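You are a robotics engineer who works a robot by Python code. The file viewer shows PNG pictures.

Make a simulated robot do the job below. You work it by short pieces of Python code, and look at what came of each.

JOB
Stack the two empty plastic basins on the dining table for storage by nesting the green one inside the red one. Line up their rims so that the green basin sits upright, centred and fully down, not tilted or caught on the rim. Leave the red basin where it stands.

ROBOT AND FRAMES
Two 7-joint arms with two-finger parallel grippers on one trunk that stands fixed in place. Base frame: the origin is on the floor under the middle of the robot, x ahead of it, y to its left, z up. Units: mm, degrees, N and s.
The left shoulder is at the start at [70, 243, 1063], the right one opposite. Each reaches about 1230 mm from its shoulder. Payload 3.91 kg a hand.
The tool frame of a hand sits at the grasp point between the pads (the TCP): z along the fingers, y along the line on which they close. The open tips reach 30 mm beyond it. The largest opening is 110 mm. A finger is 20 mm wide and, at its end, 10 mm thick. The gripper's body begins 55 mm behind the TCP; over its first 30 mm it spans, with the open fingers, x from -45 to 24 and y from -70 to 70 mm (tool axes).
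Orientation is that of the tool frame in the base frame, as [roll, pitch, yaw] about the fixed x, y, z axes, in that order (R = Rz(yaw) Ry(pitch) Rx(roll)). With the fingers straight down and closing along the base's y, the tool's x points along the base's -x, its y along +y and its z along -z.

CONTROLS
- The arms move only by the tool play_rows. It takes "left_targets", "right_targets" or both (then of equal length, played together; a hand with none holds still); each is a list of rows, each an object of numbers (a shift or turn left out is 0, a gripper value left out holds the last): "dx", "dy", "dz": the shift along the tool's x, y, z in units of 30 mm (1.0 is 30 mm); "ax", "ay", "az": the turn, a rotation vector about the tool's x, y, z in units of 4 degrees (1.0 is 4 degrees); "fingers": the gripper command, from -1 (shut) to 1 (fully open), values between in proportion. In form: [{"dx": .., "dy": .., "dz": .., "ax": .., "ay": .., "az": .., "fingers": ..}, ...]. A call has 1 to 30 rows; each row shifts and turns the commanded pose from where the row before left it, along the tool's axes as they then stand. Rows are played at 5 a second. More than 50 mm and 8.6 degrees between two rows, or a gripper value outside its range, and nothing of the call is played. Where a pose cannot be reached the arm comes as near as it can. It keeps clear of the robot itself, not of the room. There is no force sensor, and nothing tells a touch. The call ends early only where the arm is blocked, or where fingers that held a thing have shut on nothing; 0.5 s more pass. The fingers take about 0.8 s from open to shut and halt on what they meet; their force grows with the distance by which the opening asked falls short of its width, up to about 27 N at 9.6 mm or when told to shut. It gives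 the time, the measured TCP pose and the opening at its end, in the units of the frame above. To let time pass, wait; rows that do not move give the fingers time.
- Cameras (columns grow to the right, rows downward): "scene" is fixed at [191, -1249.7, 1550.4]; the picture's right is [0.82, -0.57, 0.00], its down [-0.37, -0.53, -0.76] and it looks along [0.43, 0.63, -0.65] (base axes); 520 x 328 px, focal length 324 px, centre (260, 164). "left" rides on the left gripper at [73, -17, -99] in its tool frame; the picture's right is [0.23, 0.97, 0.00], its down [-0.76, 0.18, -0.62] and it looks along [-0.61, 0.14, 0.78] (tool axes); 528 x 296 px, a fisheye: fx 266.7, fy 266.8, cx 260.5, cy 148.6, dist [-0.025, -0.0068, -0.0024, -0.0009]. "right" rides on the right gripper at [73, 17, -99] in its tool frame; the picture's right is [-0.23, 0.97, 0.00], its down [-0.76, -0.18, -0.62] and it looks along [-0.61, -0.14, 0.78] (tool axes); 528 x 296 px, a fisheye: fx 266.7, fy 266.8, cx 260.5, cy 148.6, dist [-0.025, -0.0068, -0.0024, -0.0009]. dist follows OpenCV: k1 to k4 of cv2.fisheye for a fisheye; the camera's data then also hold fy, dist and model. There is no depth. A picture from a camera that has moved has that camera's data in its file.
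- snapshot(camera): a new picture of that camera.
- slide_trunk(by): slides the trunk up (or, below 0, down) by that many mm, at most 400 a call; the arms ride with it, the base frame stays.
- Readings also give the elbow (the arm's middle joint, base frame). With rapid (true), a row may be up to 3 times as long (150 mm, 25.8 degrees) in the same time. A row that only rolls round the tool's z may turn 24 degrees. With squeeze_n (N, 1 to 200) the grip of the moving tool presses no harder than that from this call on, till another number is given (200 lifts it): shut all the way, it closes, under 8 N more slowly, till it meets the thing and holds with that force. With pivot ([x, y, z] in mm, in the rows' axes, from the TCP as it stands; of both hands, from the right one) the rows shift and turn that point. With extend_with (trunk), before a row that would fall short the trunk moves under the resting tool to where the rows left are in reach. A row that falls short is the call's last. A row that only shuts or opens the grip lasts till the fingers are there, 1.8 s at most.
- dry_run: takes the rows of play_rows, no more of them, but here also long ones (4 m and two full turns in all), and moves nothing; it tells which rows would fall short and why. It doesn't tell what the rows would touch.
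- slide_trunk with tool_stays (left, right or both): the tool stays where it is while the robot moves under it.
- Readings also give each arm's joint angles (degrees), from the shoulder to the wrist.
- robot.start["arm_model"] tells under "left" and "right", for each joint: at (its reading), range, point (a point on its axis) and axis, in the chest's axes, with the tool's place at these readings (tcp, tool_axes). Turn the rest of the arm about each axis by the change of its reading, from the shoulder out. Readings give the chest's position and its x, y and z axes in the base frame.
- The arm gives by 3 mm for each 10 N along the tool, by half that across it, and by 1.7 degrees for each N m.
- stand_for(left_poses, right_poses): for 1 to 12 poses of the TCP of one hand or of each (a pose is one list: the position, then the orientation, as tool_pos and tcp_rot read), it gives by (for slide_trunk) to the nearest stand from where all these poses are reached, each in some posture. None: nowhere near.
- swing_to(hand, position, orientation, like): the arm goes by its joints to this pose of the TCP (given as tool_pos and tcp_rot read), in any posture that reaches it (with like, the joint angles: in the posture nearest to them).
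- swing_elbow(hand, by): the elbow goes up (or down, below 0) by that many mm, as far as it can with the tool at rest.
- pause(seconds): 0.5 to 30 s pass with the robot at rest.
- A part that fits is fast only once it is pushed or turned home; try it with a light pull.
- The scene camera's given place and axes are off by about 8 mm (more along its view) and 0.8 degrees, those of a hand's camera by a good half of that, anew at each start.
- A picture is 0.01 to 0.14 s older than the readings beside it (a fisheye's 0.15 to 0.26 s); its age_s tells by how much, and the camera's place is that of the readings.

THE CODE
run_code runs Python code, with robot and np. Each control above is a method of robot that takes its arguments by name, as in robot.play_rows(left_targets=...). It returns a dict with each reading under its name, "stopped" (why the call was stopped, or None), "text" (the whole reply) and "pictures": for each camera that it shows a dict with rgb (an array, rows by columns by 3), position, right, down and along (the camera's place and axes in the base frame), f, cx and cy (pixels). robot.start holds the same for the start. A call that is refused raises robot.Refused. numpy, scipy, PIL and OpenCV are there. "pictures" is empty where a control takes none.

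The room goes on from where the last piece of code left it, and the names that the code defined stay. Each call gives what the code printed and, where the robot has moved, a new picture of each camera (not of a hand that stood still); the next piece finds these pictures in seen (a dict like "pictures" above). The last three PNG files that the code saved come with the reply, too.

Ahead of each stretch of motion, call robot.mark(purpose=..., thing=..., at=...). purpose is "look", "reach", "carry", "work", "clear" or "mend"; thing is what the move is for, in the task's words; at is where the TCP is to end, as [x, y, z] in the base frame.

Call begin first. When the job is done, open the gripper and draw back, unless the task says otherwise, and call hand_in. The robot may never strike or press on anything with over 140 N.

Request:
begin()

```text
The code runs in /workdir/runs/start0.
time: 0.0
left_tool_pos: [673.6, -98.3, 1149.7]
left_tcp_rot: [179.8, -0.1, -179.9]
left_grip_width: 110.3
left_joint angles: [95.1, 15.3, -64.8, 98.1, 99.1, -115.2, 86.0]
left_elbow: [597.3, 352.9, 1125.7]
right_tool_pos: [423.3, -607.5, 1103.1]
right_tcp_rot: [179.9, -0.1, 180.0]
right_grip_width: 109.8
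right_joint angles: [34.4, 126.6, -27.3, 124.5, 121.2, -83.1, 13.4]
right_elbow: [-75.7, -688.3, 1335.4]
trunk travel left (down, up): [-508.0, 432.0]
chest position: [7.4, -4.8, 1062.4]
chest axes: [[1.0, 0.0004, -0.0066], [-0.0004, 1.0, 0.004], [0.0066, -0.004, 1.0]]
at 0 s; pictures: scene, right, left
```

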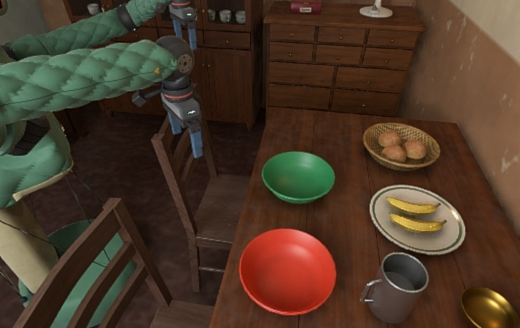

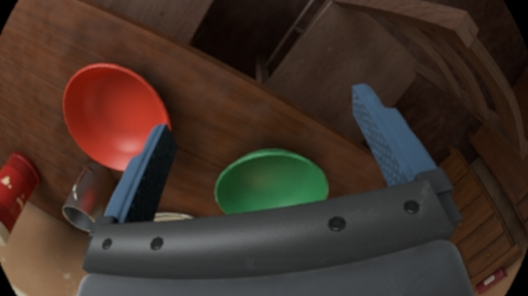

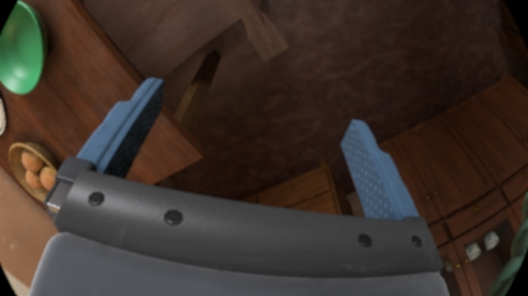

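```python
from PIL import Image
import cv2, json
S=robot.start
print(S.keys())
for k,p in S['pictures'].items():
    print(k,{a:(b if a!='rgb' else b.shape) for a,b in p.items()})
    Image.fromarray(p['rgb']).resize((p['rgb'].shape[1]*3,p['rgb'].shape[0]*3),Image.BICUBIC).save(f's0_{k}.png')
print(S['arm_model'])
```

```text
dict_keys(['stopped', 'text', 'time', 'left_tool_pos', 'left_tcp_rot', 'left_grip_width', 'left_joint angles', 'left_elbow', 'right_tool_pos', 'right_tcp_rot', 'right_grip_width', 'right_joint angles', 'right_elbow', 'trunk travel left (down, up)', 'chest position', 'chest axes', 'pictures', 'arm_model'])
scene {'position': array([  191. , -1249.7,  1550.4]), 'right': array([ 0.8213, -0.5705,  0.    ]), 'down': array([-0.3693, -0.5317, -0.7621]), 'along': array([ 0.4348,  0.626 , -0.6474]), 'f': 324.2, 'cx': 260.0, 'cy': 164.0, 'age_s': 0.114, 'rgb': (328, 520, 3)}
right {'position': array([ 348.7, -590.3, 1201.8]), 'right': array([0.2259, 0.9741, 0.0021]), 'down': array([ 0.7624, -0.1781,  0.6222]), 'along': array([ 0.6065, -0.139 , -0.7829]), 'f': 266.7, 'cx': 260.5, 'cy': 148.6, 'fy': 266.8, 'dist': array([-0.025 , -0.0068, -0.0024, -0.0009]), 'model': 'fisheye', 'age_s': 0.204, 'rgb': (296, 528, 3)}
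left {'position': array([ 599.8, -113.7, 1249. ]), 'right': array([-0.2277,  0.9737,  0.0027]), 'down': array([0.7625, 0.1766, 0.6224]), 'along': array([ 0.6056,  0.1437, -0.7827]), 'f': 266.7, 'cx': 260.5, 'cy': 148.6, 'fy': 266.8, 'dist': array([-0.025 , -0.0068, -0.0024, -0.0009]), 'model': 'fisheye', 'age_s': 0.188, 'rgb': (296, 528, 3)}
{'left': {'at': [95.1, 15.27, -64.79, 98.1, 99.08, -115.23, 85.96], 'range': [[-66.0, 170.0], [-23.0, 147.0], [-147.0, 147.0], [2.0, 144.0], [-164.0, 164.0], [-115.0, 115.0], [-172.0, 172.0]], 'point': [[63.0, 160.1, 0.5], [63.0, 246.8, 0.2], [218.8, 289.5, 14.9], [589.6, 357.0, 66.1], [635.4, 218.5, 141.0], [655.5, -86.9, 288.0], [656.1, -87.2, 233.0]], 'axis': [[0.0, -1.0, 0.004], [-0.0955, 0.004, 0.9954], [-0.9603, -0.2636, -0.0911], [0.1981, -0.4145, -0.8882], [-0.0592, 0.8995, -0.433], [-0.9974, -0.0712, -0.0114], [-0.012, 0.0067, 0.9999]], 'slides': [False, False, False, False, False, False, False], 'tcp': [657.8, -88.1, 98.0], 'tool_axes': [[-0.9999, -0.0007, -0.0119], [-0.0006, 1.0, -0.0067], [0.012, -0.0067, -0.9999]]}, 'right': {'at': [34.42, 126.62, -27.27, 124.5, 121.2, -83.14, 13.38], 'range': [[-66.0, 170.0], [-23.0, 147.0], [-147.0, 147.0], [2.0, 144.0], [-164.0, 164.0], [-115.0, 115.0], [-172.0, 172.0]], 'point': [[63.0, -151.6, 1.8], [63.0, -238.2, 2.1], [7.7, -368.1, 82.1], [-86.2, -681.3, 276.4], [77.6, -675.0, 278.4], [406.0, -597.2, 241.3], [406.7, -597.6, 186.3]], 'axis': [[0.0, -1.0, 0.004], [-0.8212, -0.0023, -0.5706], [-0.3404, -0.8006, 0.493], [-0.0308, 0.5336, 0.8452], [0.9673, 0.229, -0.1093], [0.2314, -0.9728, 0.0096], [0.0122, -0.007, -0.9999]], 'slides': [False, False, False, False, False, False, False], 'tcp': [408.3, -598.6, 51.3], 'tool_axes': [[-0.9999, -0.0001, -0.0122], [0.0, 1.0, -0.007], [0.0122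, -0.007, -0.9999]]}}
at 0 s; pictures: s0_scene.png, s0_right.png, s0_left.png
```

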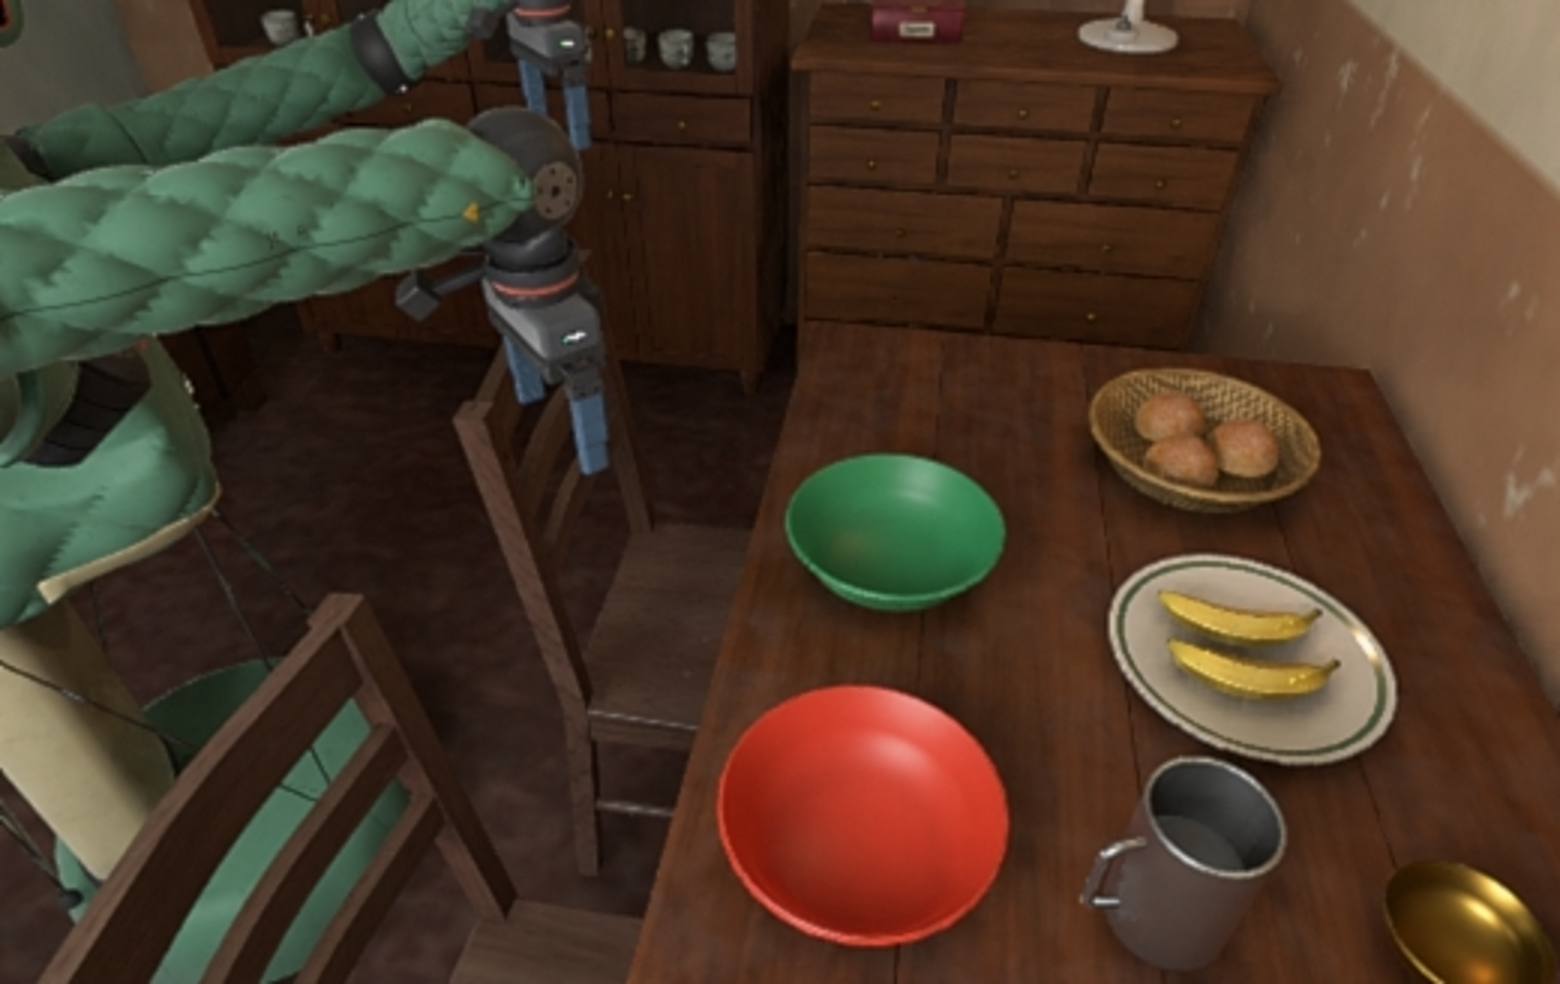

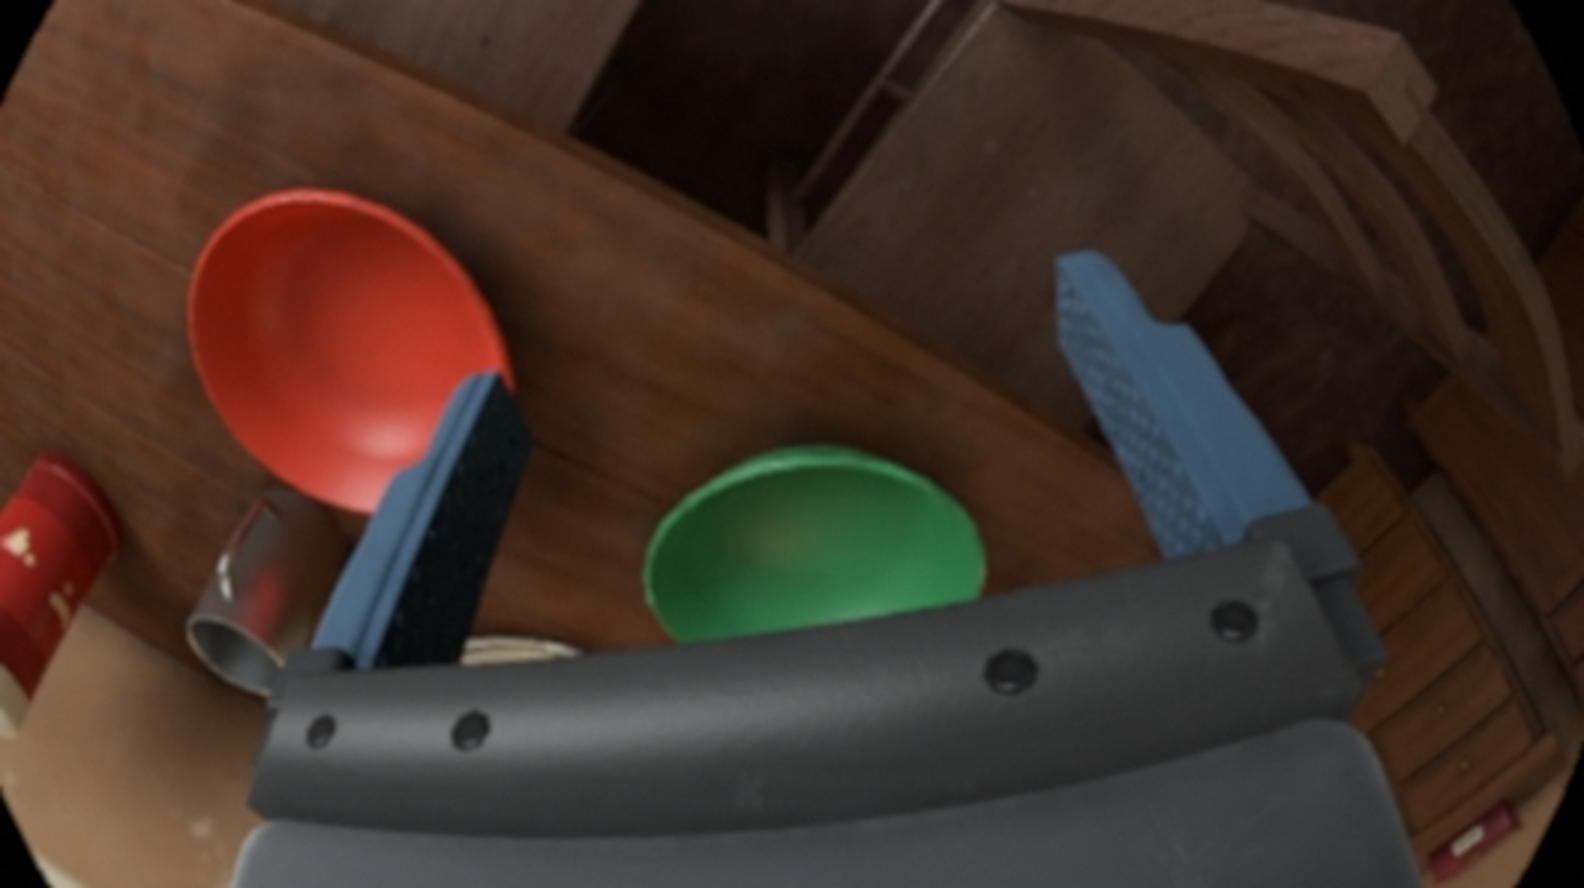

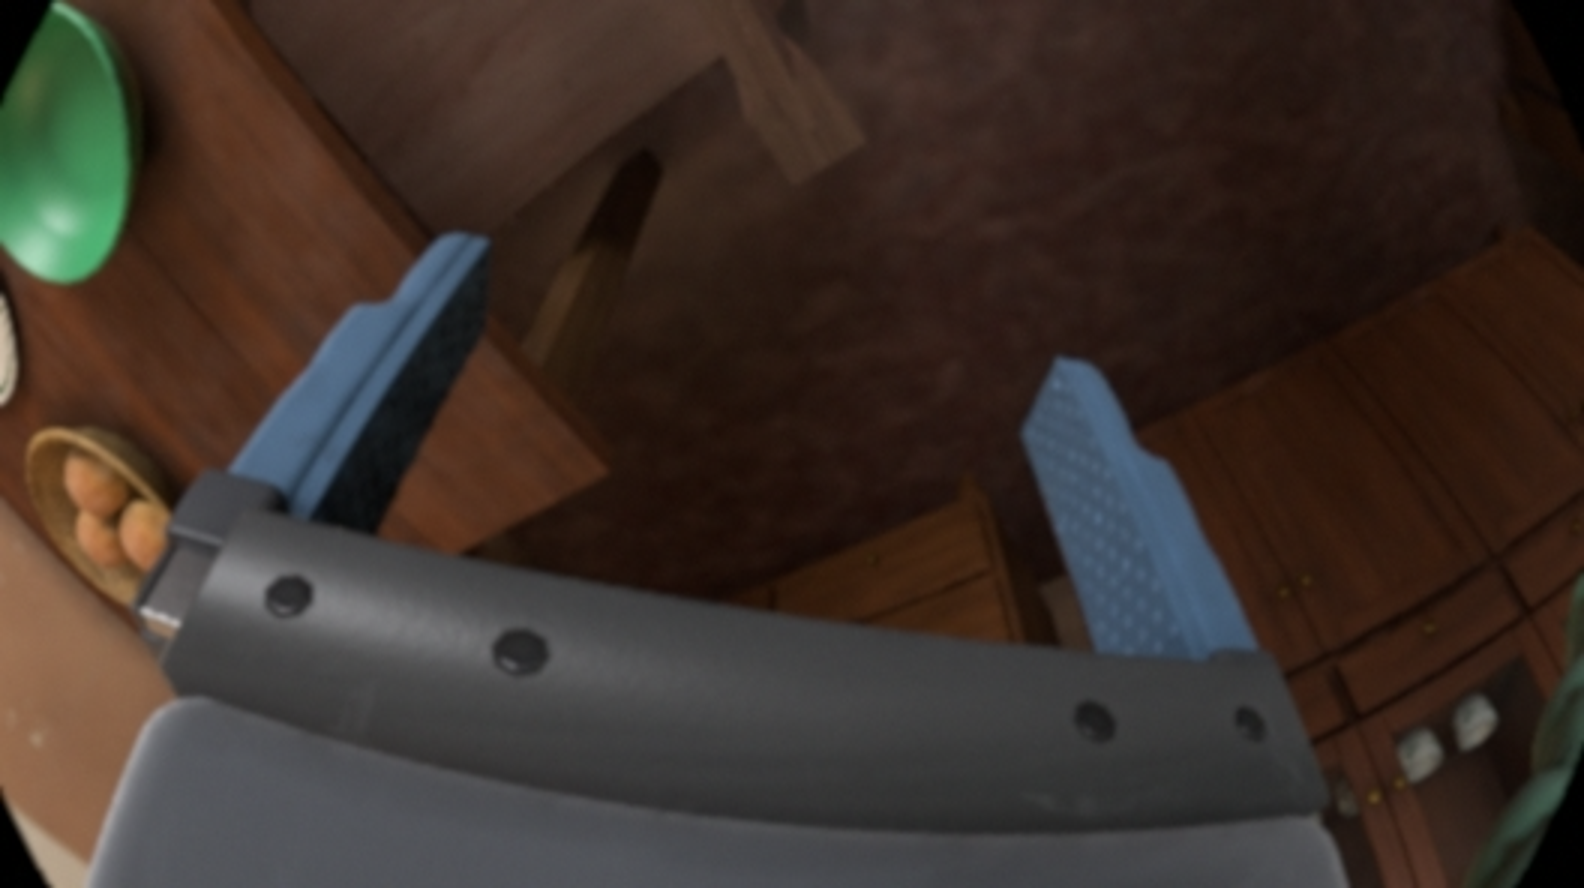

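```python
from scipy.optimize import least_squares
from scipy.spatial.transform import Rotation as Rot
from scipy import ndimage as ndi
def rays(p,uv):
    uv=np.atleast_2d(np.array(uv,float))
    x=(uv[:,0]-p['cx'])/p['f']; y=(uv[:,1]-p['cy'])/p.get('fy',p['f'])
    if p.get('model')=='fisheye':
        td=np.hypot(x,y); t=td.copy(); k=p['dist']
        for _ in range(20):
            f=t*(1+k[0]*t**2+k[1]*t**4+k[2]*t**6+k[3]*t**8)-td
            t-=f/(1+3*k[0]*t**2+5*k[1]*t**4+7*k[2]*t**6+9*k[3]*t**8)
        s=np.sin(t)/np.maximum(td,1e-9)
        d=np.c_[x*s,y*s,np.cos(t)]
    else:
        d=np.c_[x,y,np.ones_like(x)]; d/=np.linalg.norm(d,axis=1)[:,None]
    return d@np.array([p['right'],p['down'],p['along']])
def proj(p,P):
    P=np.atleast_2d(np.array(P,float))
    c=(P-p['position'])@np.array([p['right'],p['down'],p['along']]).T
    if p.get('model')=='fisheye':
        r=np.hypot(c[:,0],c[:,1]); t=np.arctan2(r,c[:,2]);k=p['dist']
        td=t*(1+k[0]*t**2+k[1]*t**4+k[2]*t**6+k[3]*t**8)
        s=td/np.maximum(r,1e-9)
        return np.c_[p['cx']+p['f']*c[:,0]*s,p['cy']+p['fy']*c[:,1]*s]
    return np.c_[p['cx']+p['f']*c[:,0]/c[:,2],p['cy']+p['f']*c[:,1]/c[:,2]]
def onz(p,uv,z):
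    d=rays(p,uv); t=(z-p['position'][2])/d[:,2]
    return p['position']+d*t[:,None]
def tri(obs):
    A=np.zeros((3,3));b=np.zeros(3)
    for p,uv in obs:
        d=rays(p,uv)[0];M=np.eye(3)-np.outer(d,d);A+=M;b+=M@p['position']
    X=np.linalg.solve(A,b)
    return X,[ (proj(p,X)[0]-uv).round(1) for p,uv in obs]
P0=S['pictures']
sc,rc,lc=P0['scene'],P0['right'],P0['left']
def big(uv,s=3): return (np.array(uv,float)+0.5)/s-0.5
def contour(p,col,seed):
    im=cv2.resize(p['rgb'],None,fx=4,fy=4,interpolation=cv2.INTER_CUBIC).astype(float)
    R,G,B=im[...,0],im[...,1],im[...,2]
    if col=='g': m=(G-R)>12
    else: m=(R-G)>68
    m=ndi.binary_fill_holes(m)
    lab,n=ndi.label(m); m=lab==lab[int(seed[1]*4),int(seed[0]*4)]
    cs,_=cv2.findContours(m.astype(np.uint8),cv2.RETR_EXTERNAL,cv2.CHAIN_APPROX_NONE)
    c=max(cs,key=len)[:,0,:]
    return (c+0.5)/4-0.5
cg_s=contour(sc,'g',(298,178)); cr_s=contour(sc,'r',(287,271))
cg_r=contour(rc,'g',(280,190)); cr_r=contour(rc,'r',(110,110)); cg_l=contour(lc,'g',(20,50))
def draw(p,items,name,s=3,crop=None):
    im=cv2.resize(p['rgb'],None,fx=s,fy=s,interpolation=cv2.INTER_CUBIC).copy()
    for pts,col in items:
        for u,v in pts:
            if abs(u)<2000 and abs(v)<2000: cv2.circle(im,(int(round((u+.5)*s-.5)),int(round((v+.5)*s-.5))),1,col,-1)
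    if crop: im=im[crop[1]*s:crop[3]*s,crop[0]*s:crop[2]*s]
    Image.fromarray(im).save(name)
draw(sc,[(cg_s[::6],(255,255,0)),(cr_s[::6],(255,255,0))],'a.png',6,(220,130,360,328))
draw(rc,[(cg_r[::6],(255,255,0)),(cr_r[::6],(255,255,0))],'b.png',5,(40,40,350,230))
# table corner
print(tri([(sc,big((803,322))),(lc,big((609,470)))]))
```

```text
(array([1008.22742287, -153.40976746,  763.82482697]), [array([ 2.2, -2.6]), array([ 1.7, -6.7])])
at 0 s; pictures: a.png, b.png
```

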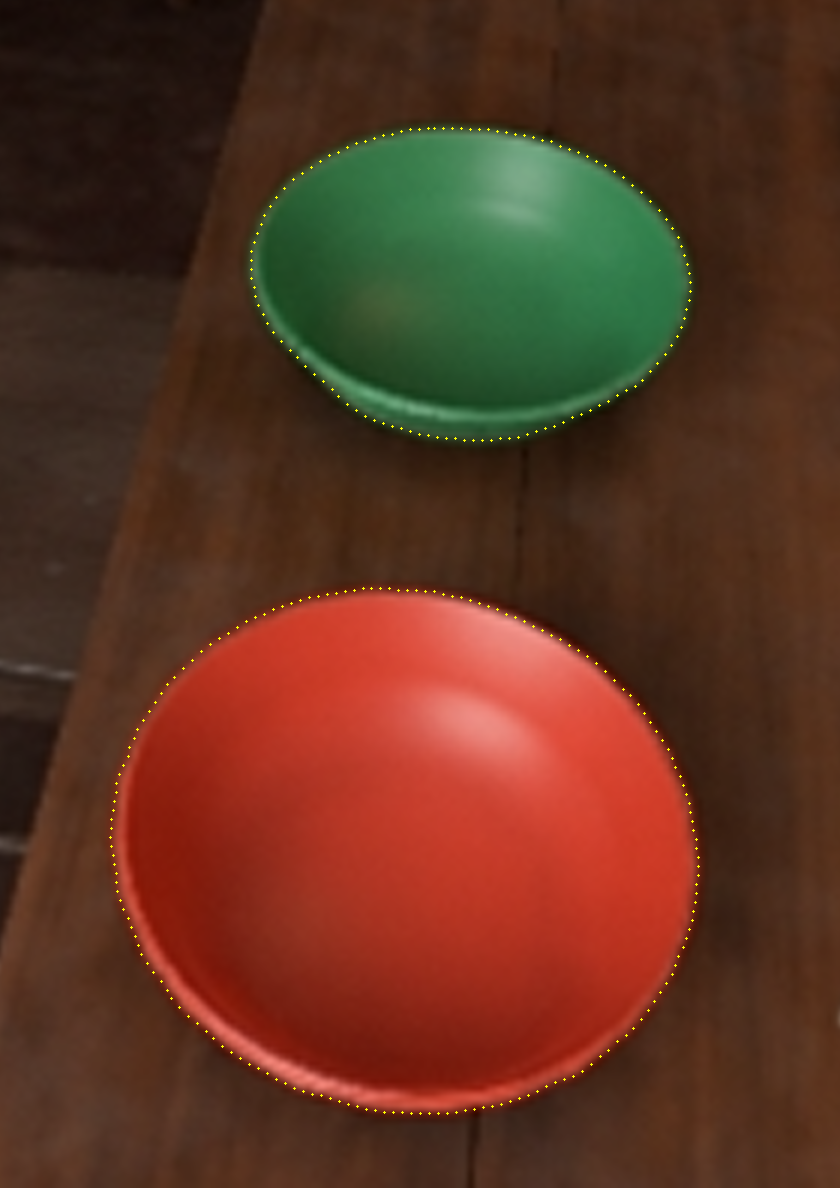

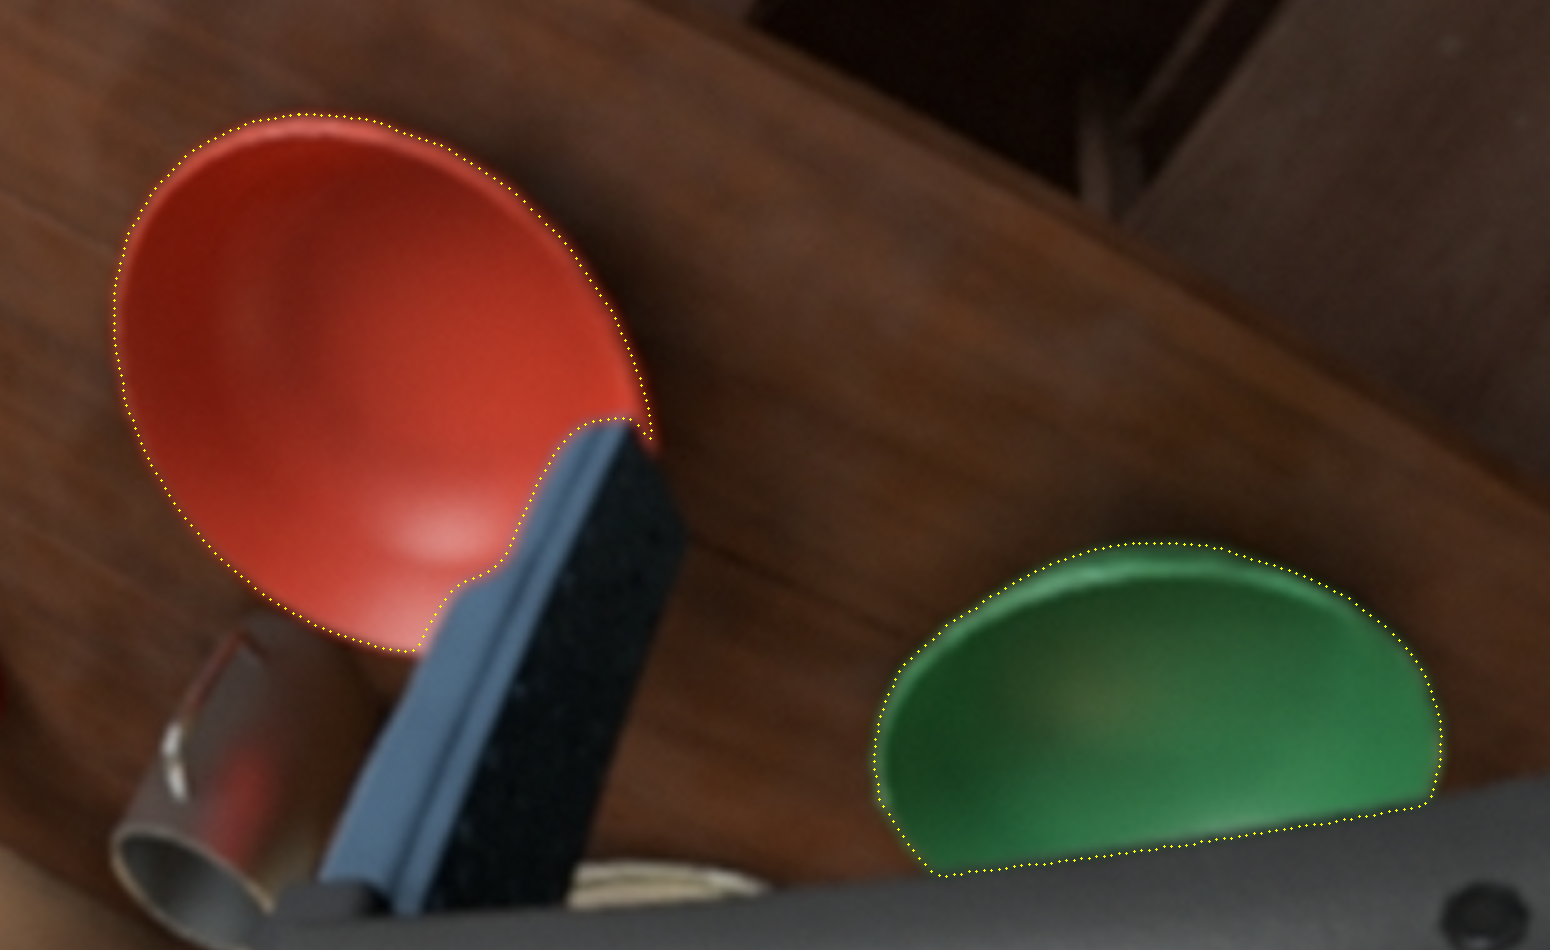

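```python
def sel(c,f): return c[f(c[:,0],c[:,1])]
gs=sel(cg_s,lambda u,v:(v<187)|((u>322)))[::8]
gs=np.r_[gs,[[220+470/6-.5,130+422/6-.5],[220+400/6-.5,130+412/6-.5],[220+540/6-.5,130+419/6-.5]]]
rs=cr_s[::10]
rr=sel(cr_r,lambda u,v:(v<120)|(u<120))[::10]
gr=sel(cg_r,lambda u,v:((u<226)&(v<210)&(v>172))|((u>316)&(v<197)))[::6]
gr=np.r_[gr,[[40+1150/5-.5,40+558/5-.5],[40+1050/5-.5,40+573/5-.5],[40+1250/5-.5,40+564/5-.5]]]
gl=sel(cg_l,lambda u,v:((v>70)&(u>3))|((v<15)&(u>24)))[::6]
gl=np.r_[gl,big([[135,150],[128,100]])]
def circ_res(p,pts,c):
    # approximate pixel residual to a horizontal circle
    X=onz(p,pts,c[2]); d=X[:,:2]-c[:2]; a=np.arctan2(d[:,1],d[:,0])
    Q=lambda a:np.c_[c[0]+c[3]*np.cos(a),c[1]+c[3]*np.sin(a),np.full(len(a),c[2])]
    q=proj(p,Q(a));t=proj(p,Q(a+1e-3))-q;t/=np.linalg.norm(t,axis=1)[:,None]
    e=pts-q
    return e[:,0]*t[:,1]-e[:,1]*t[:,0]
for nm,obs,c0 in [('g',[(sc,gs),(rc,gr),(lc,gl)],[790,-590,830,120]),('g',[(sc,gs),(rc,gr)],[790,-590,830,120]),('g',[(rc,gr),(lc,gl)],[790,-590,830,120]),('r',[(sc,rs),(rc,rr)],[500,-900,830,120])]:
    r=least_squares(lambda c:np.concatenate([circ_res(p,x,c) for p,x in obs]),c0)
    print(nm,r.x.round(1),np.std(r.fun))
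for z in (800,820,840):
  for nm,p,x in [('gs',sc,gs),('gr',rc,gr),('gl',lc,gl),('rs',sc,rs),('rr',rc,rr)]:
    X=onz(p,x,z)
    r=least_squares(lambda c:circ_res(p,x,np.array([c[0],c[1],z,c[2]])),[*X.mean(0)[:2],120])
    print(z,nm,r.x.round(1),np.std(r.fun).round(2))
```

```text
g [ 766.9 -661.   822.9  122.3] 1.751929949097056
g [ 755.9 -661.7  830.6  118.2] 1.0720024831358927
g [ 774.2 -664.1  818.4  123.3] 0.726558597008256
r [ 509.6 -916.   827.4  120.7] 1.4749618841731216
800 gs [ 773.6 -639.7  125.8] 0.19
800 gr [ 797.  -668.2  129.3] 0.17
800 gl [ 778.3 -691.4  132.9] 0.51
800 rs [ 516.8 -902.4  126.3] 0.15
800 rr [ 528.2 -939.2  131.2] 0.24
820 gs [ 758.1 -656.   122.5] 0.19
820 gr [ 774.7 -664.3  122.8] 0.17
820 gl [ 770.4 -665.7  127. ] 0.51
820 rs [ 508.1 -911.7  122.9] 0.15
820 rr [ 519.3 -921.9  124.6] 0.24
840 gs [ 742.5 -672.2  119.1] 0.19
840 gr [ 752.4 -660.4  116.4] 0.17
840 gl [ 762.4 -640.   121.1] 0.51
840 rs [ 499.4 -920.9  119.5] 0.15
840 rr [ 510.3 -904.5  118.1] 0.24
at 0 s; pictures: none, as the robot has not moved
```

```python
def crop(p,box,name,s=6,gam=0.65):
    im=p['rgb'][box[1]:box[3],box[0]:box[2]]
    im=(255*(im/255.)**gam).astype(np.uint8)
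    Image.fromarray(cv2.resize(im,None,fx=s,fy=s,interpolation=cv2.INTER_CUBIC)).save(name)
def avg(cam,n=6):
    ps=[robot.snapshot(camera=cam)['pictures'][cam] for _ in range(n)]
    p=dict(ps[-1]); p['rgb']=np.mean([q['rgb'] for q in ps],0).round().astype(np.uint8); return p
crop(sc,(90,0,290,220),'a.png',6)
crop(rc,(300,0,528,180),'b.png',6)
crop(lc,(0,0,300,200),'c.png',5)
```

```text
at 0 s; pictures: a.png, b.png, c.png
```

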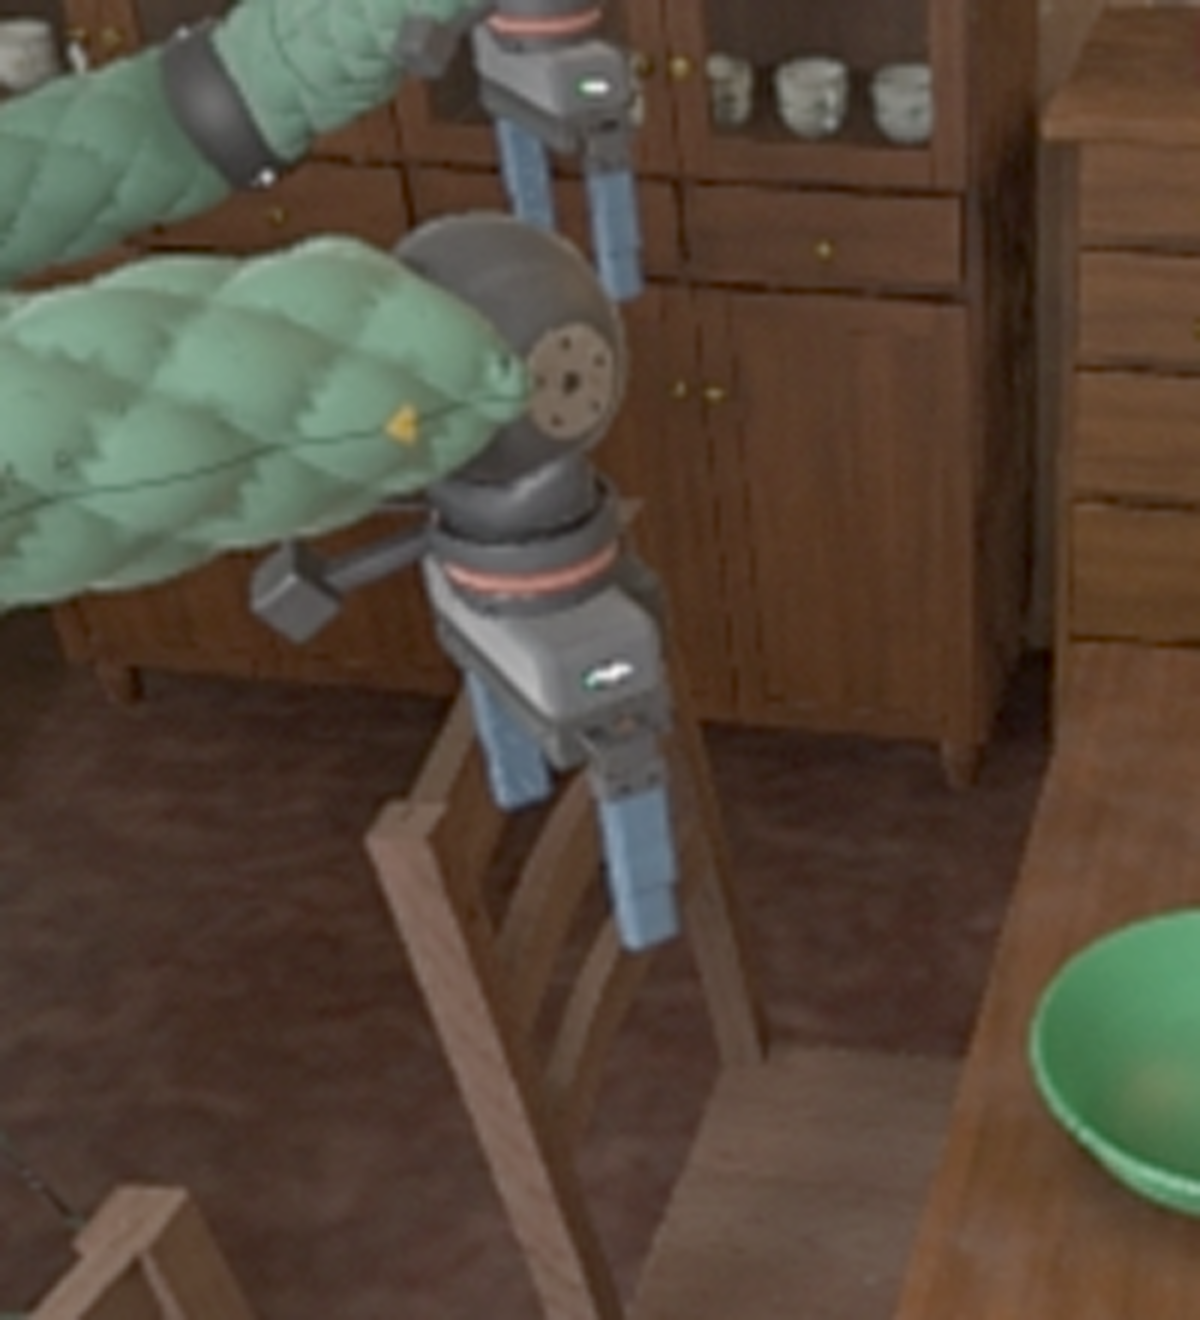

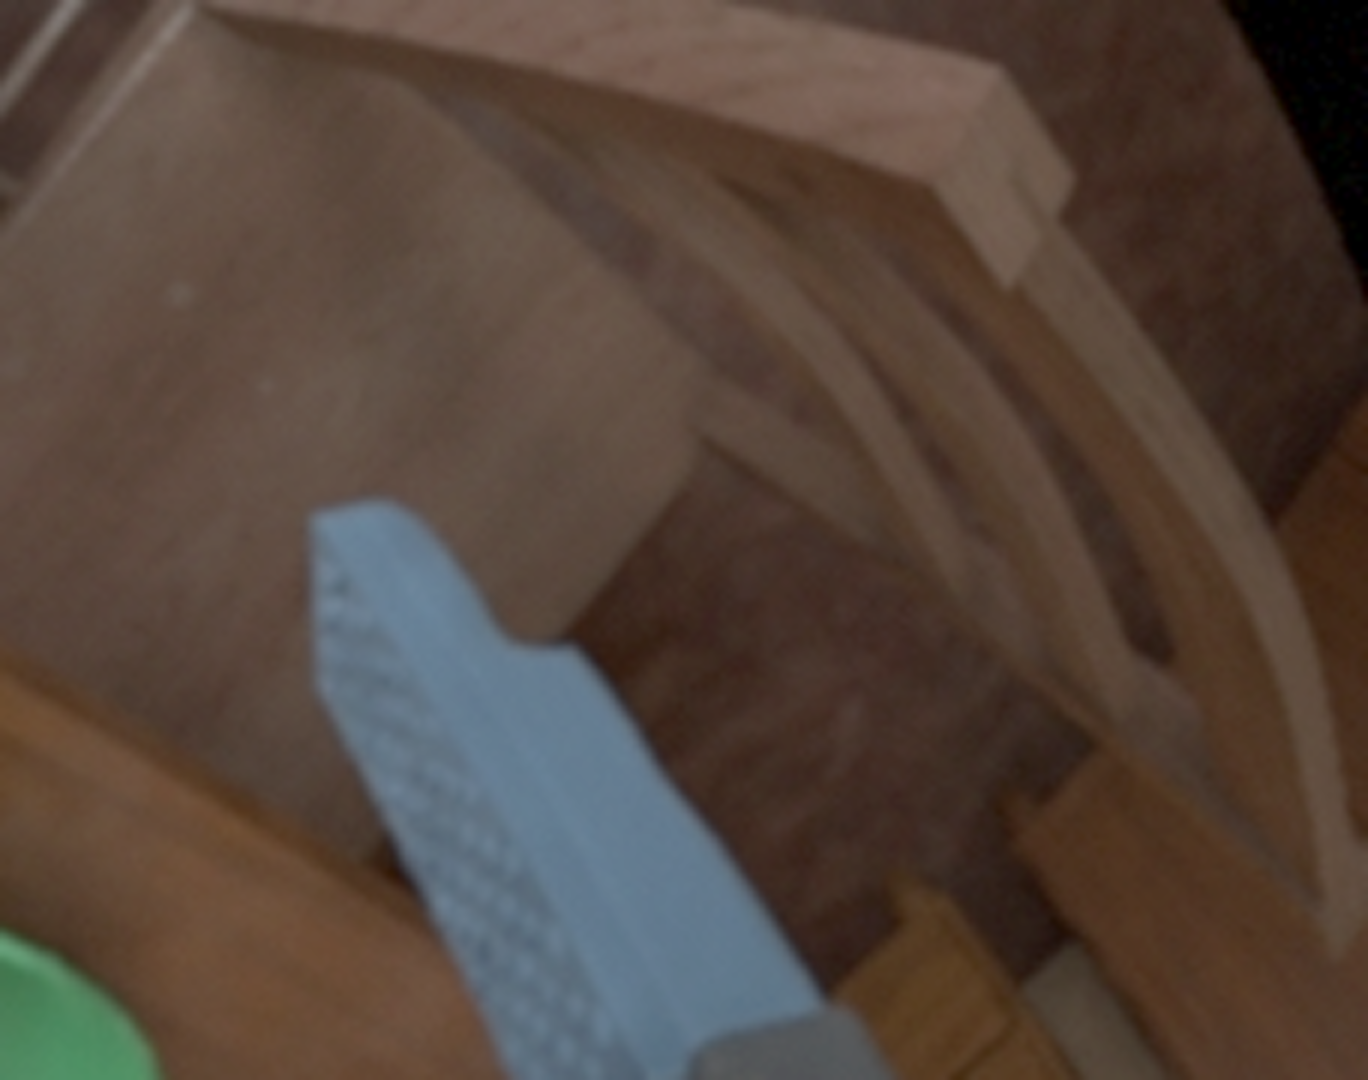

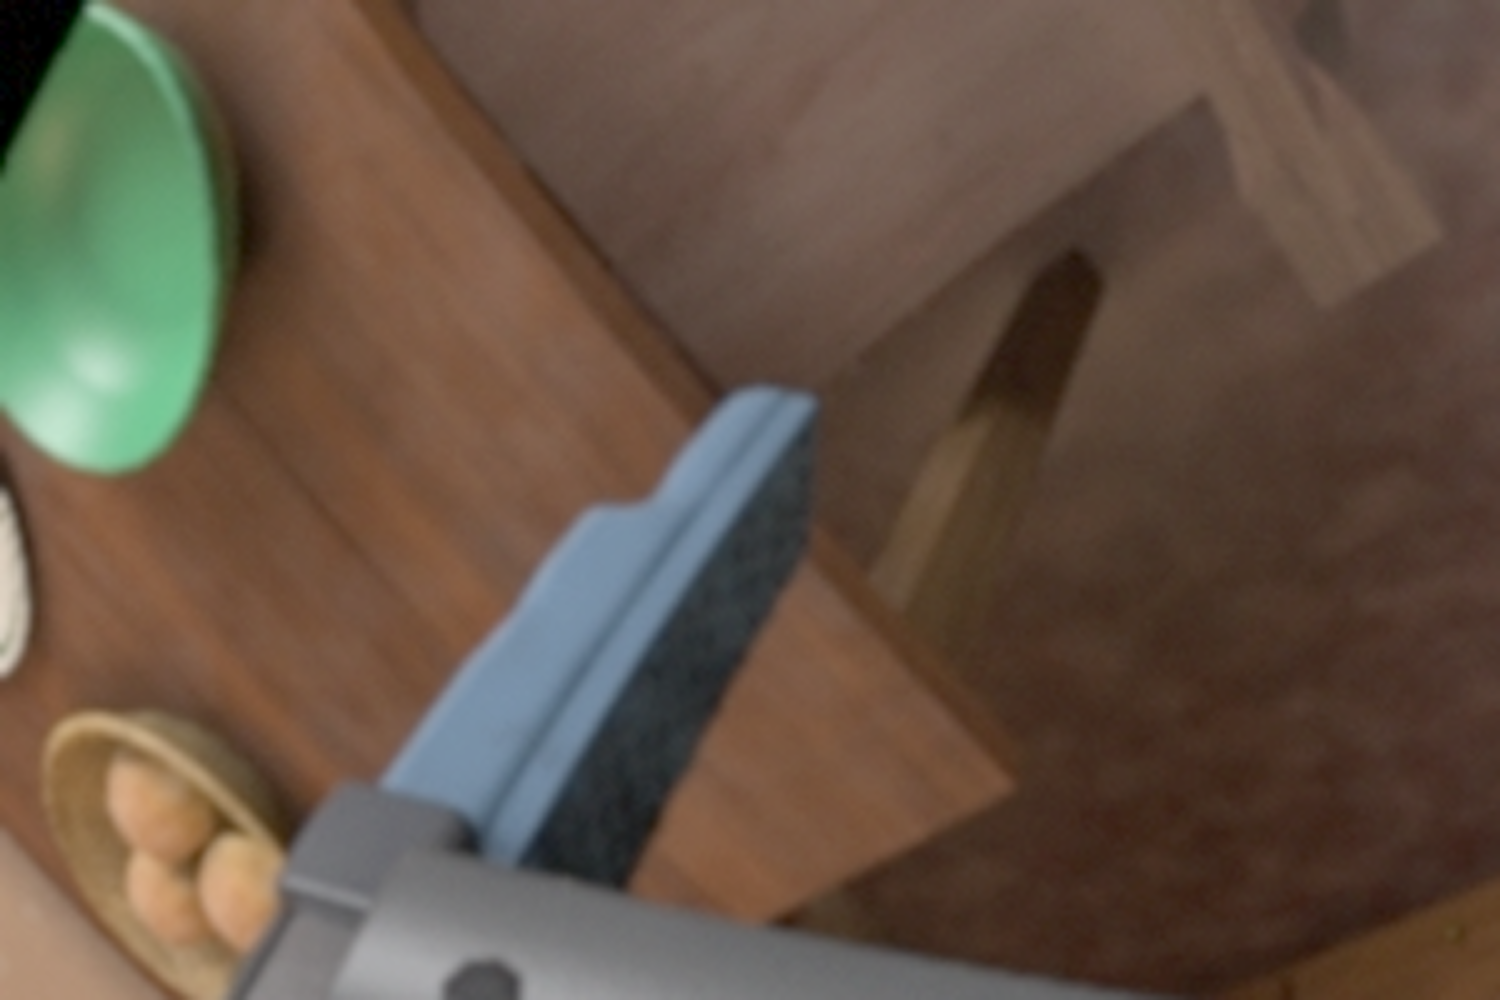

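```python
def Rof(rpy): return Rot.from_euler('xyz',rpy,degrees=True).as_matrix()
def corr(p,d):
    q=dict(p); A=np.array([p['right'],p['down'],p['along']]).T
    q['position']=p['position']+A@d[:3]
    A2=A@Rot.from_rotvec(np.radians(d[3:6])).as_matrix()
    q['right'],q['down'],q['along']=A2.T
    return q
def C(uv,s,o): return (np.array(uv,float)+.5)/s-.5+np.array(o)
sA=lambda uv:C(uv,6,(90,0)); rB=lambda uv:C(uv,6,(300,0)); lC=lambda uv:C(uv,5,(0,0)); rb=lambda uv:C(uv,5,(40,40))
TR=lambda t:np.array(S['right_tool_pos'])+Rof(S['right_tcp_rot'])@np.array(t,float)
TL=lambda t:np.array(S['left_tool_pos'])+Rof(S['left_tcp_rot'])@np.array(t,float)
known=[(0,sA((628,950)),TR((10,-64,30))),(0,sA((678,935)),TR((-10,-64,30))),(0,sA((503,810)),TR((10,55,30))),(0,sA((550,797)),TR((-10,55,30))),
(0,sA((612,301)),TL((10,-64,30))),(0,sA((641,294)),TL((-10,-64,30))),
(1,rB((312,518)),TR((10,55,30))),(1,rB((316,688)),TR((-10,55,30))),(1,rb((628,422)),TR((10,-55,30))),(1,rb((686,520)),TR((-10,-55,30))),
(2,lC((818,397)),TL((10,-55,30))),(2,lC((812,540)),TL((-10,-55,30))),(2,big((1058,357)),TL((10,55,30))),(2,big((1022,430)),TL((-10,55,30)))]
cams0=[sc,rc,lc]
for i,uv,X in known: print(i,(proj(cams0[i],X)[0]-uv).round(1))
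shared=[[(0,sA((366,843))),(1,rB((1000,68)))],[(0,sA((430,838))),(1,rB((930,185)))],[(0,sA((447,803))),(1,rB((1008,290)))],[(0,sA((387,803))),(1,rB((1075,178)))],
[(0,sA((762,1062))),(1,rB((695,425)))]]
edge=[(0,sA([(1056,745),(965,1060),(895,1315)])),(0,big([(630,975),(680,820)])),(1,big([(250,8),(570,146),(790,268),(1090,452)])),(2,lC([(355,10),(500,170),(690,400),(900,650)]))]
def res(x,show=False):
    cs=[corr(cams0[i],x[6*i:6*i+6]) for i in range(3)]
    g=x[18:22];r=x[22:26];K=x[26:29];ang=x[29]
    out=[x[0:6]/[5,5,8,.5,.5,.5],x[6:12]/[3,3,4,.3,.3,.3],x[12:18]/[3,3,4,.3,.3,.3]]
    out+=[np.concatenate([(proj(cs[i],X)[0]-uv)/(0.7 if i==0 else 2.5) for i,uv,X in known])]
    for k,(i,pts,c) in enumerate([(0,gs,g),(1,gr,g),(2,gl,g),(0,rs,r),(1,rr,r)]):
        out.append(circ_res(cs[i],pts,c)/0.5*np.sqrt(10/len(pts)))
    out+=[(proj(cs[0],K)[0]-sA((1075,645)))/1,(proj(cs[2],K)[0]-lC((1015,787)))/0.7]
    for j,ob in enumerate(shared[:4]):
        X=x[30+3*j:33+3*j]
        out+=[np.concatenate([(proj(cs[i],X)[0]-uv)/0.7 for i,uv in ob])]
    n=np.array([-np.sin(ang),np.cos(ang)])
    for i,pts in edge:
        X=onz(cs[i],pts,K[2]); out.append((X[:,:2]-K[:2])@n/4)
    if show:
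        for o in out: print(len(o),np.sqrt(np.mean(o**2)).round(2), o.round(1) if len(o)<30 else '')
    return np.concatenate(out)
x0=np.r_[np.zeros(18),766,-661,825,121,510,-916,825,121,1008,-153,760,np.radians(45),np.concatenate([tri([(cams0[i],uv) for i,uv in ob])[0] for ob in shared[:4]])]
B=least_squares(res,x0,loss='soft_l1'); res(B.x,True)
sd=np.sqrt(np.diag(np.linalg.inv(B.jac.T@B.jac)))
np.set_printoptions(suppress=True,linewidth=160)
print(B.x[:18].reshape(3,6).round(2)); print(B.x[18:26].round(1),sd[18:26].round(1)); print(B.x[26:29].round(1),sd[26:29].round(1),np.degrees(B.x[29])); print(B.x[30:].reshape(-1,3).round())
cs=[corr(cams0[i],B.x[6*i:6*i+6]) for i in range(3)]
print('near chair post',onz(cs[0],big((345,605)),B.x[32]),'far post',onz(cs[2],lC((1380,250)),B.x[32]))
```

```text
0 [ 3.5 -4.8]
0 [ 2.7 -5.2]
0 [ 3.7 -4.9]
0 [ 3.  -5.2]
0 [ 3.8 -3.8]
0 [ 4.  -3.8]
1 [ 3.2 -6.5]
1 [ 4. -4.]
1 [ 0.8 -5.9]
1 [2.  0.5]
2 [-0.6 -1.8]
2 [-0.7  0.5]
2 [-0.6 -2.9]
2 [-1.2 -1. ]
6 1.05 [ 0.6 -1.9 -0.4  0.   0.7  1.4]
6 0.94 [ 0.5 -0.5 -1.7  0.2  1.3 -0.6]
6 1.07 [-0.3  0.3  0.1  2.3  0.6 -0.9]
28 0.63 [ 0.5  0.1 -0.6 -0.7  0.6 -0.1 -0.5 -0.7 -0.4 -0.2 -0.2 -0.3 -1.7 -0.3
 -1.4  0.1  0.3 -1.   0.5  1.1  0.3 -0.5  0.1  0.5  0.2 -0.4 -0.1  0.4]
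64 0.15 
51 0.21 
46 0.51 
106 0.11 
92 0.16 
2 0.87 [ 1.2 -0.2]
2 0.89 [ 0.8 -1. ]
4 0.04 [-0.1  0.  -0.   0. ]
4 0.54 [-0.9  0.4 -0.   0.3]
4 0.07 [ 0.1 -0.1  0.  -0. ]
4 0.17 [ 0.3 -0.1  0.  -0.1]
3 0.29 [-0.3  0.3  0.2]
2 1.11 [ 0.  -1.6]
4 0.47 [-0.3  0.8  0.2 -0.2]
4 1.17 [-1.1  1.3  1.5  0.6]
[[ 3.19 -9.52 -3.27  0.    0.34  0.7 ]
 [ 1.35 -1.41 -6.77  0.07  0.38 -0.18]
 [-1.04  0.96  0.35  0.7   0.18 -0.28]]
[ 769.  -657.3  825.5  122.8  513.8 -912.1  828.9  122.7] [2.9 1.8 2.6 0.8 2.1 2.5 2.5 0.9]
[1029.6 -154.6  754.5] [6.2 3.3 4.3] 45.10419837680236
[[ 400. -340.  936.]
 [ 424. -369.  944.]
 [ 447. -344.  945.]
 [ 422. -321.  942.]]
near chair post [[ 222.1218483  -547.71877281  935.59262689]] far post [[686.58501822 -74.59215437 935.59262689]]
at 0 s; pictures: none, as the robot has not moved
```

```python
from scipy.spatial.transform import Slerp
def toolR(az,lean):
    a=np.radians(az);l=np.radians(lean)
    o=np.array([np.cos(a),np.sin(a),0]);up=np.array([0,0,1.])
    z=-o*np.sin(l)-up*np.cos(l); y=o*np.cos(l)-up*np.sin(l)
    return np.c_[np.cross(y,z),y,z]
def fing(w): return float(np.clip(w/55-1,-1,1))
def rows_from(p0,R0,poses,ws=None):
    rows=[];p=np.array(p0,float);R=R0
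    for i,(q,Q) in enumerate(poses):
        d=R.T@(q-p)/30;a=np.degrees(Rot.from_matrix(R.T@Q).as_rotvec())/4
        r=dict(zip(['dx','dy','dz','ax','ay','az'],[float(v) for v in np.r_[d,a]]))
        if ws is not None: r['fingers']=fing(ws[i])
        rows.append(r);p=q;R=Q
    return rows
def ease(n): t=np.arange(1,n+1)/n; return t*t*(3-2*t)
def line(p0,R0,p1,R1,n):
    sl=Slerp([0,1],Rot.from_matrix([R0,R1]))
    return [(np.array(p0)+(np.array(p1)-p0)*s,sl(s).as_matrix()) for s in ease(n)]
last=S
def cur(): return np.array(last['right_tool_pos'],float),Rof(last['right_tcp_rot'])
G=np.array([769,-657.3,826.5]);RD=np.array([513.8,-912.1,827.5]);RAD=122
AZ=135;LEAN=32
Rg=toolR(AZ,LEAN);o=np.array([np.cos(np.radians(AZ)),np.sin(np.radians(AZ)),0])
rim=G+o*(RAD-2.5)
pg=rim-Rg[:,2]*12; pre=pg-Rg[:,2]*50
p0,R0=cur()
print(pg,pre,Rot.from_matrix(Rg).as_euler('xyz',degrees=True))
d=RD-G
print(robot.dry_run(right_targets=rows_from(p0,R0,[(pre,Rg),(pg,Rg),(pg+[0,0,110],Rg),(pg+d+[0,0,110],Rg),(pg+d+[0,0,20],Rg)]))['text'])
path=line(p0,R0,pre,Rg,14)
rows=rows_from(p0,R0,path,110-(110-44)*ease(14))
print(robot.dry_run(right_targets=rows)['text'])
```

```text
[ 680.00422559 -568.30422559  836.67657715] [ 661.26875032 -549.56875032  879.07898196] [-148.    0. -135.]
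every row is in reach
every row is in reach
at 0 s; pictures: scene
```

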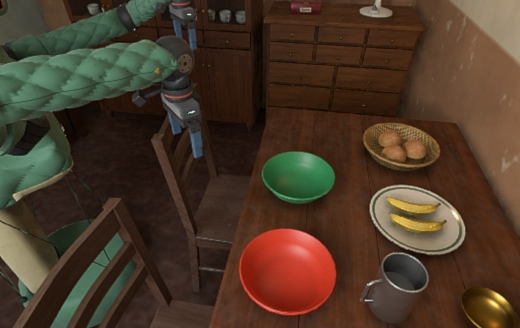

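```python
robot.mark(purpose='reach',thing='green basin',at=[float(v) for v in pg])
last=robot.play_rows(right_targets=rows);print(last['text'])
S1=last
r1=avg('right',3);s1=avg('scene',3)
crop(r1,(0,0,528,296),'a.png',3,0.8);crop(s1,(180,60,380,328),'b.png',5,0.8)
```

```text
time: 3.8
left_tool_pos: [673.9, -98.8, 1149.6]
left_tcp_rot: [179.8, -0.1, -179.9]
left_grip_width: 110.3
left_joint angles: [95.2, 15.2, -64.7, 98.2, 99.2, -115.3, 86.2]
left_elbow: [595.5, 352.6, 1125.8]
right_tool_pos: [659.1, -547.4, 880.7]
right_tcp_rot: [-147.9, -0.1, -135.0]
right_grip_width: 45.3
right_joint angles: [-24.4, 118.6, 7.7, 123.5, 65.6, -61.9, 11.8]
right_elbow: [213.8, -715.8, 1289.7]
right joints allow a turn about the tool's z of: [170.0, -200.0]
trunk travel left (down, up): [-508.0, 432.0]
chest position: [8.9, -3.5, 1063.0]
chest axes: [[1.0, 0.0001, -0.0087], [-0.0001, 1.0, 0.0038], [0.0087, -0.0038, 1.0]]
at 4 s; pictures: scene, right, a.png, b.png
```

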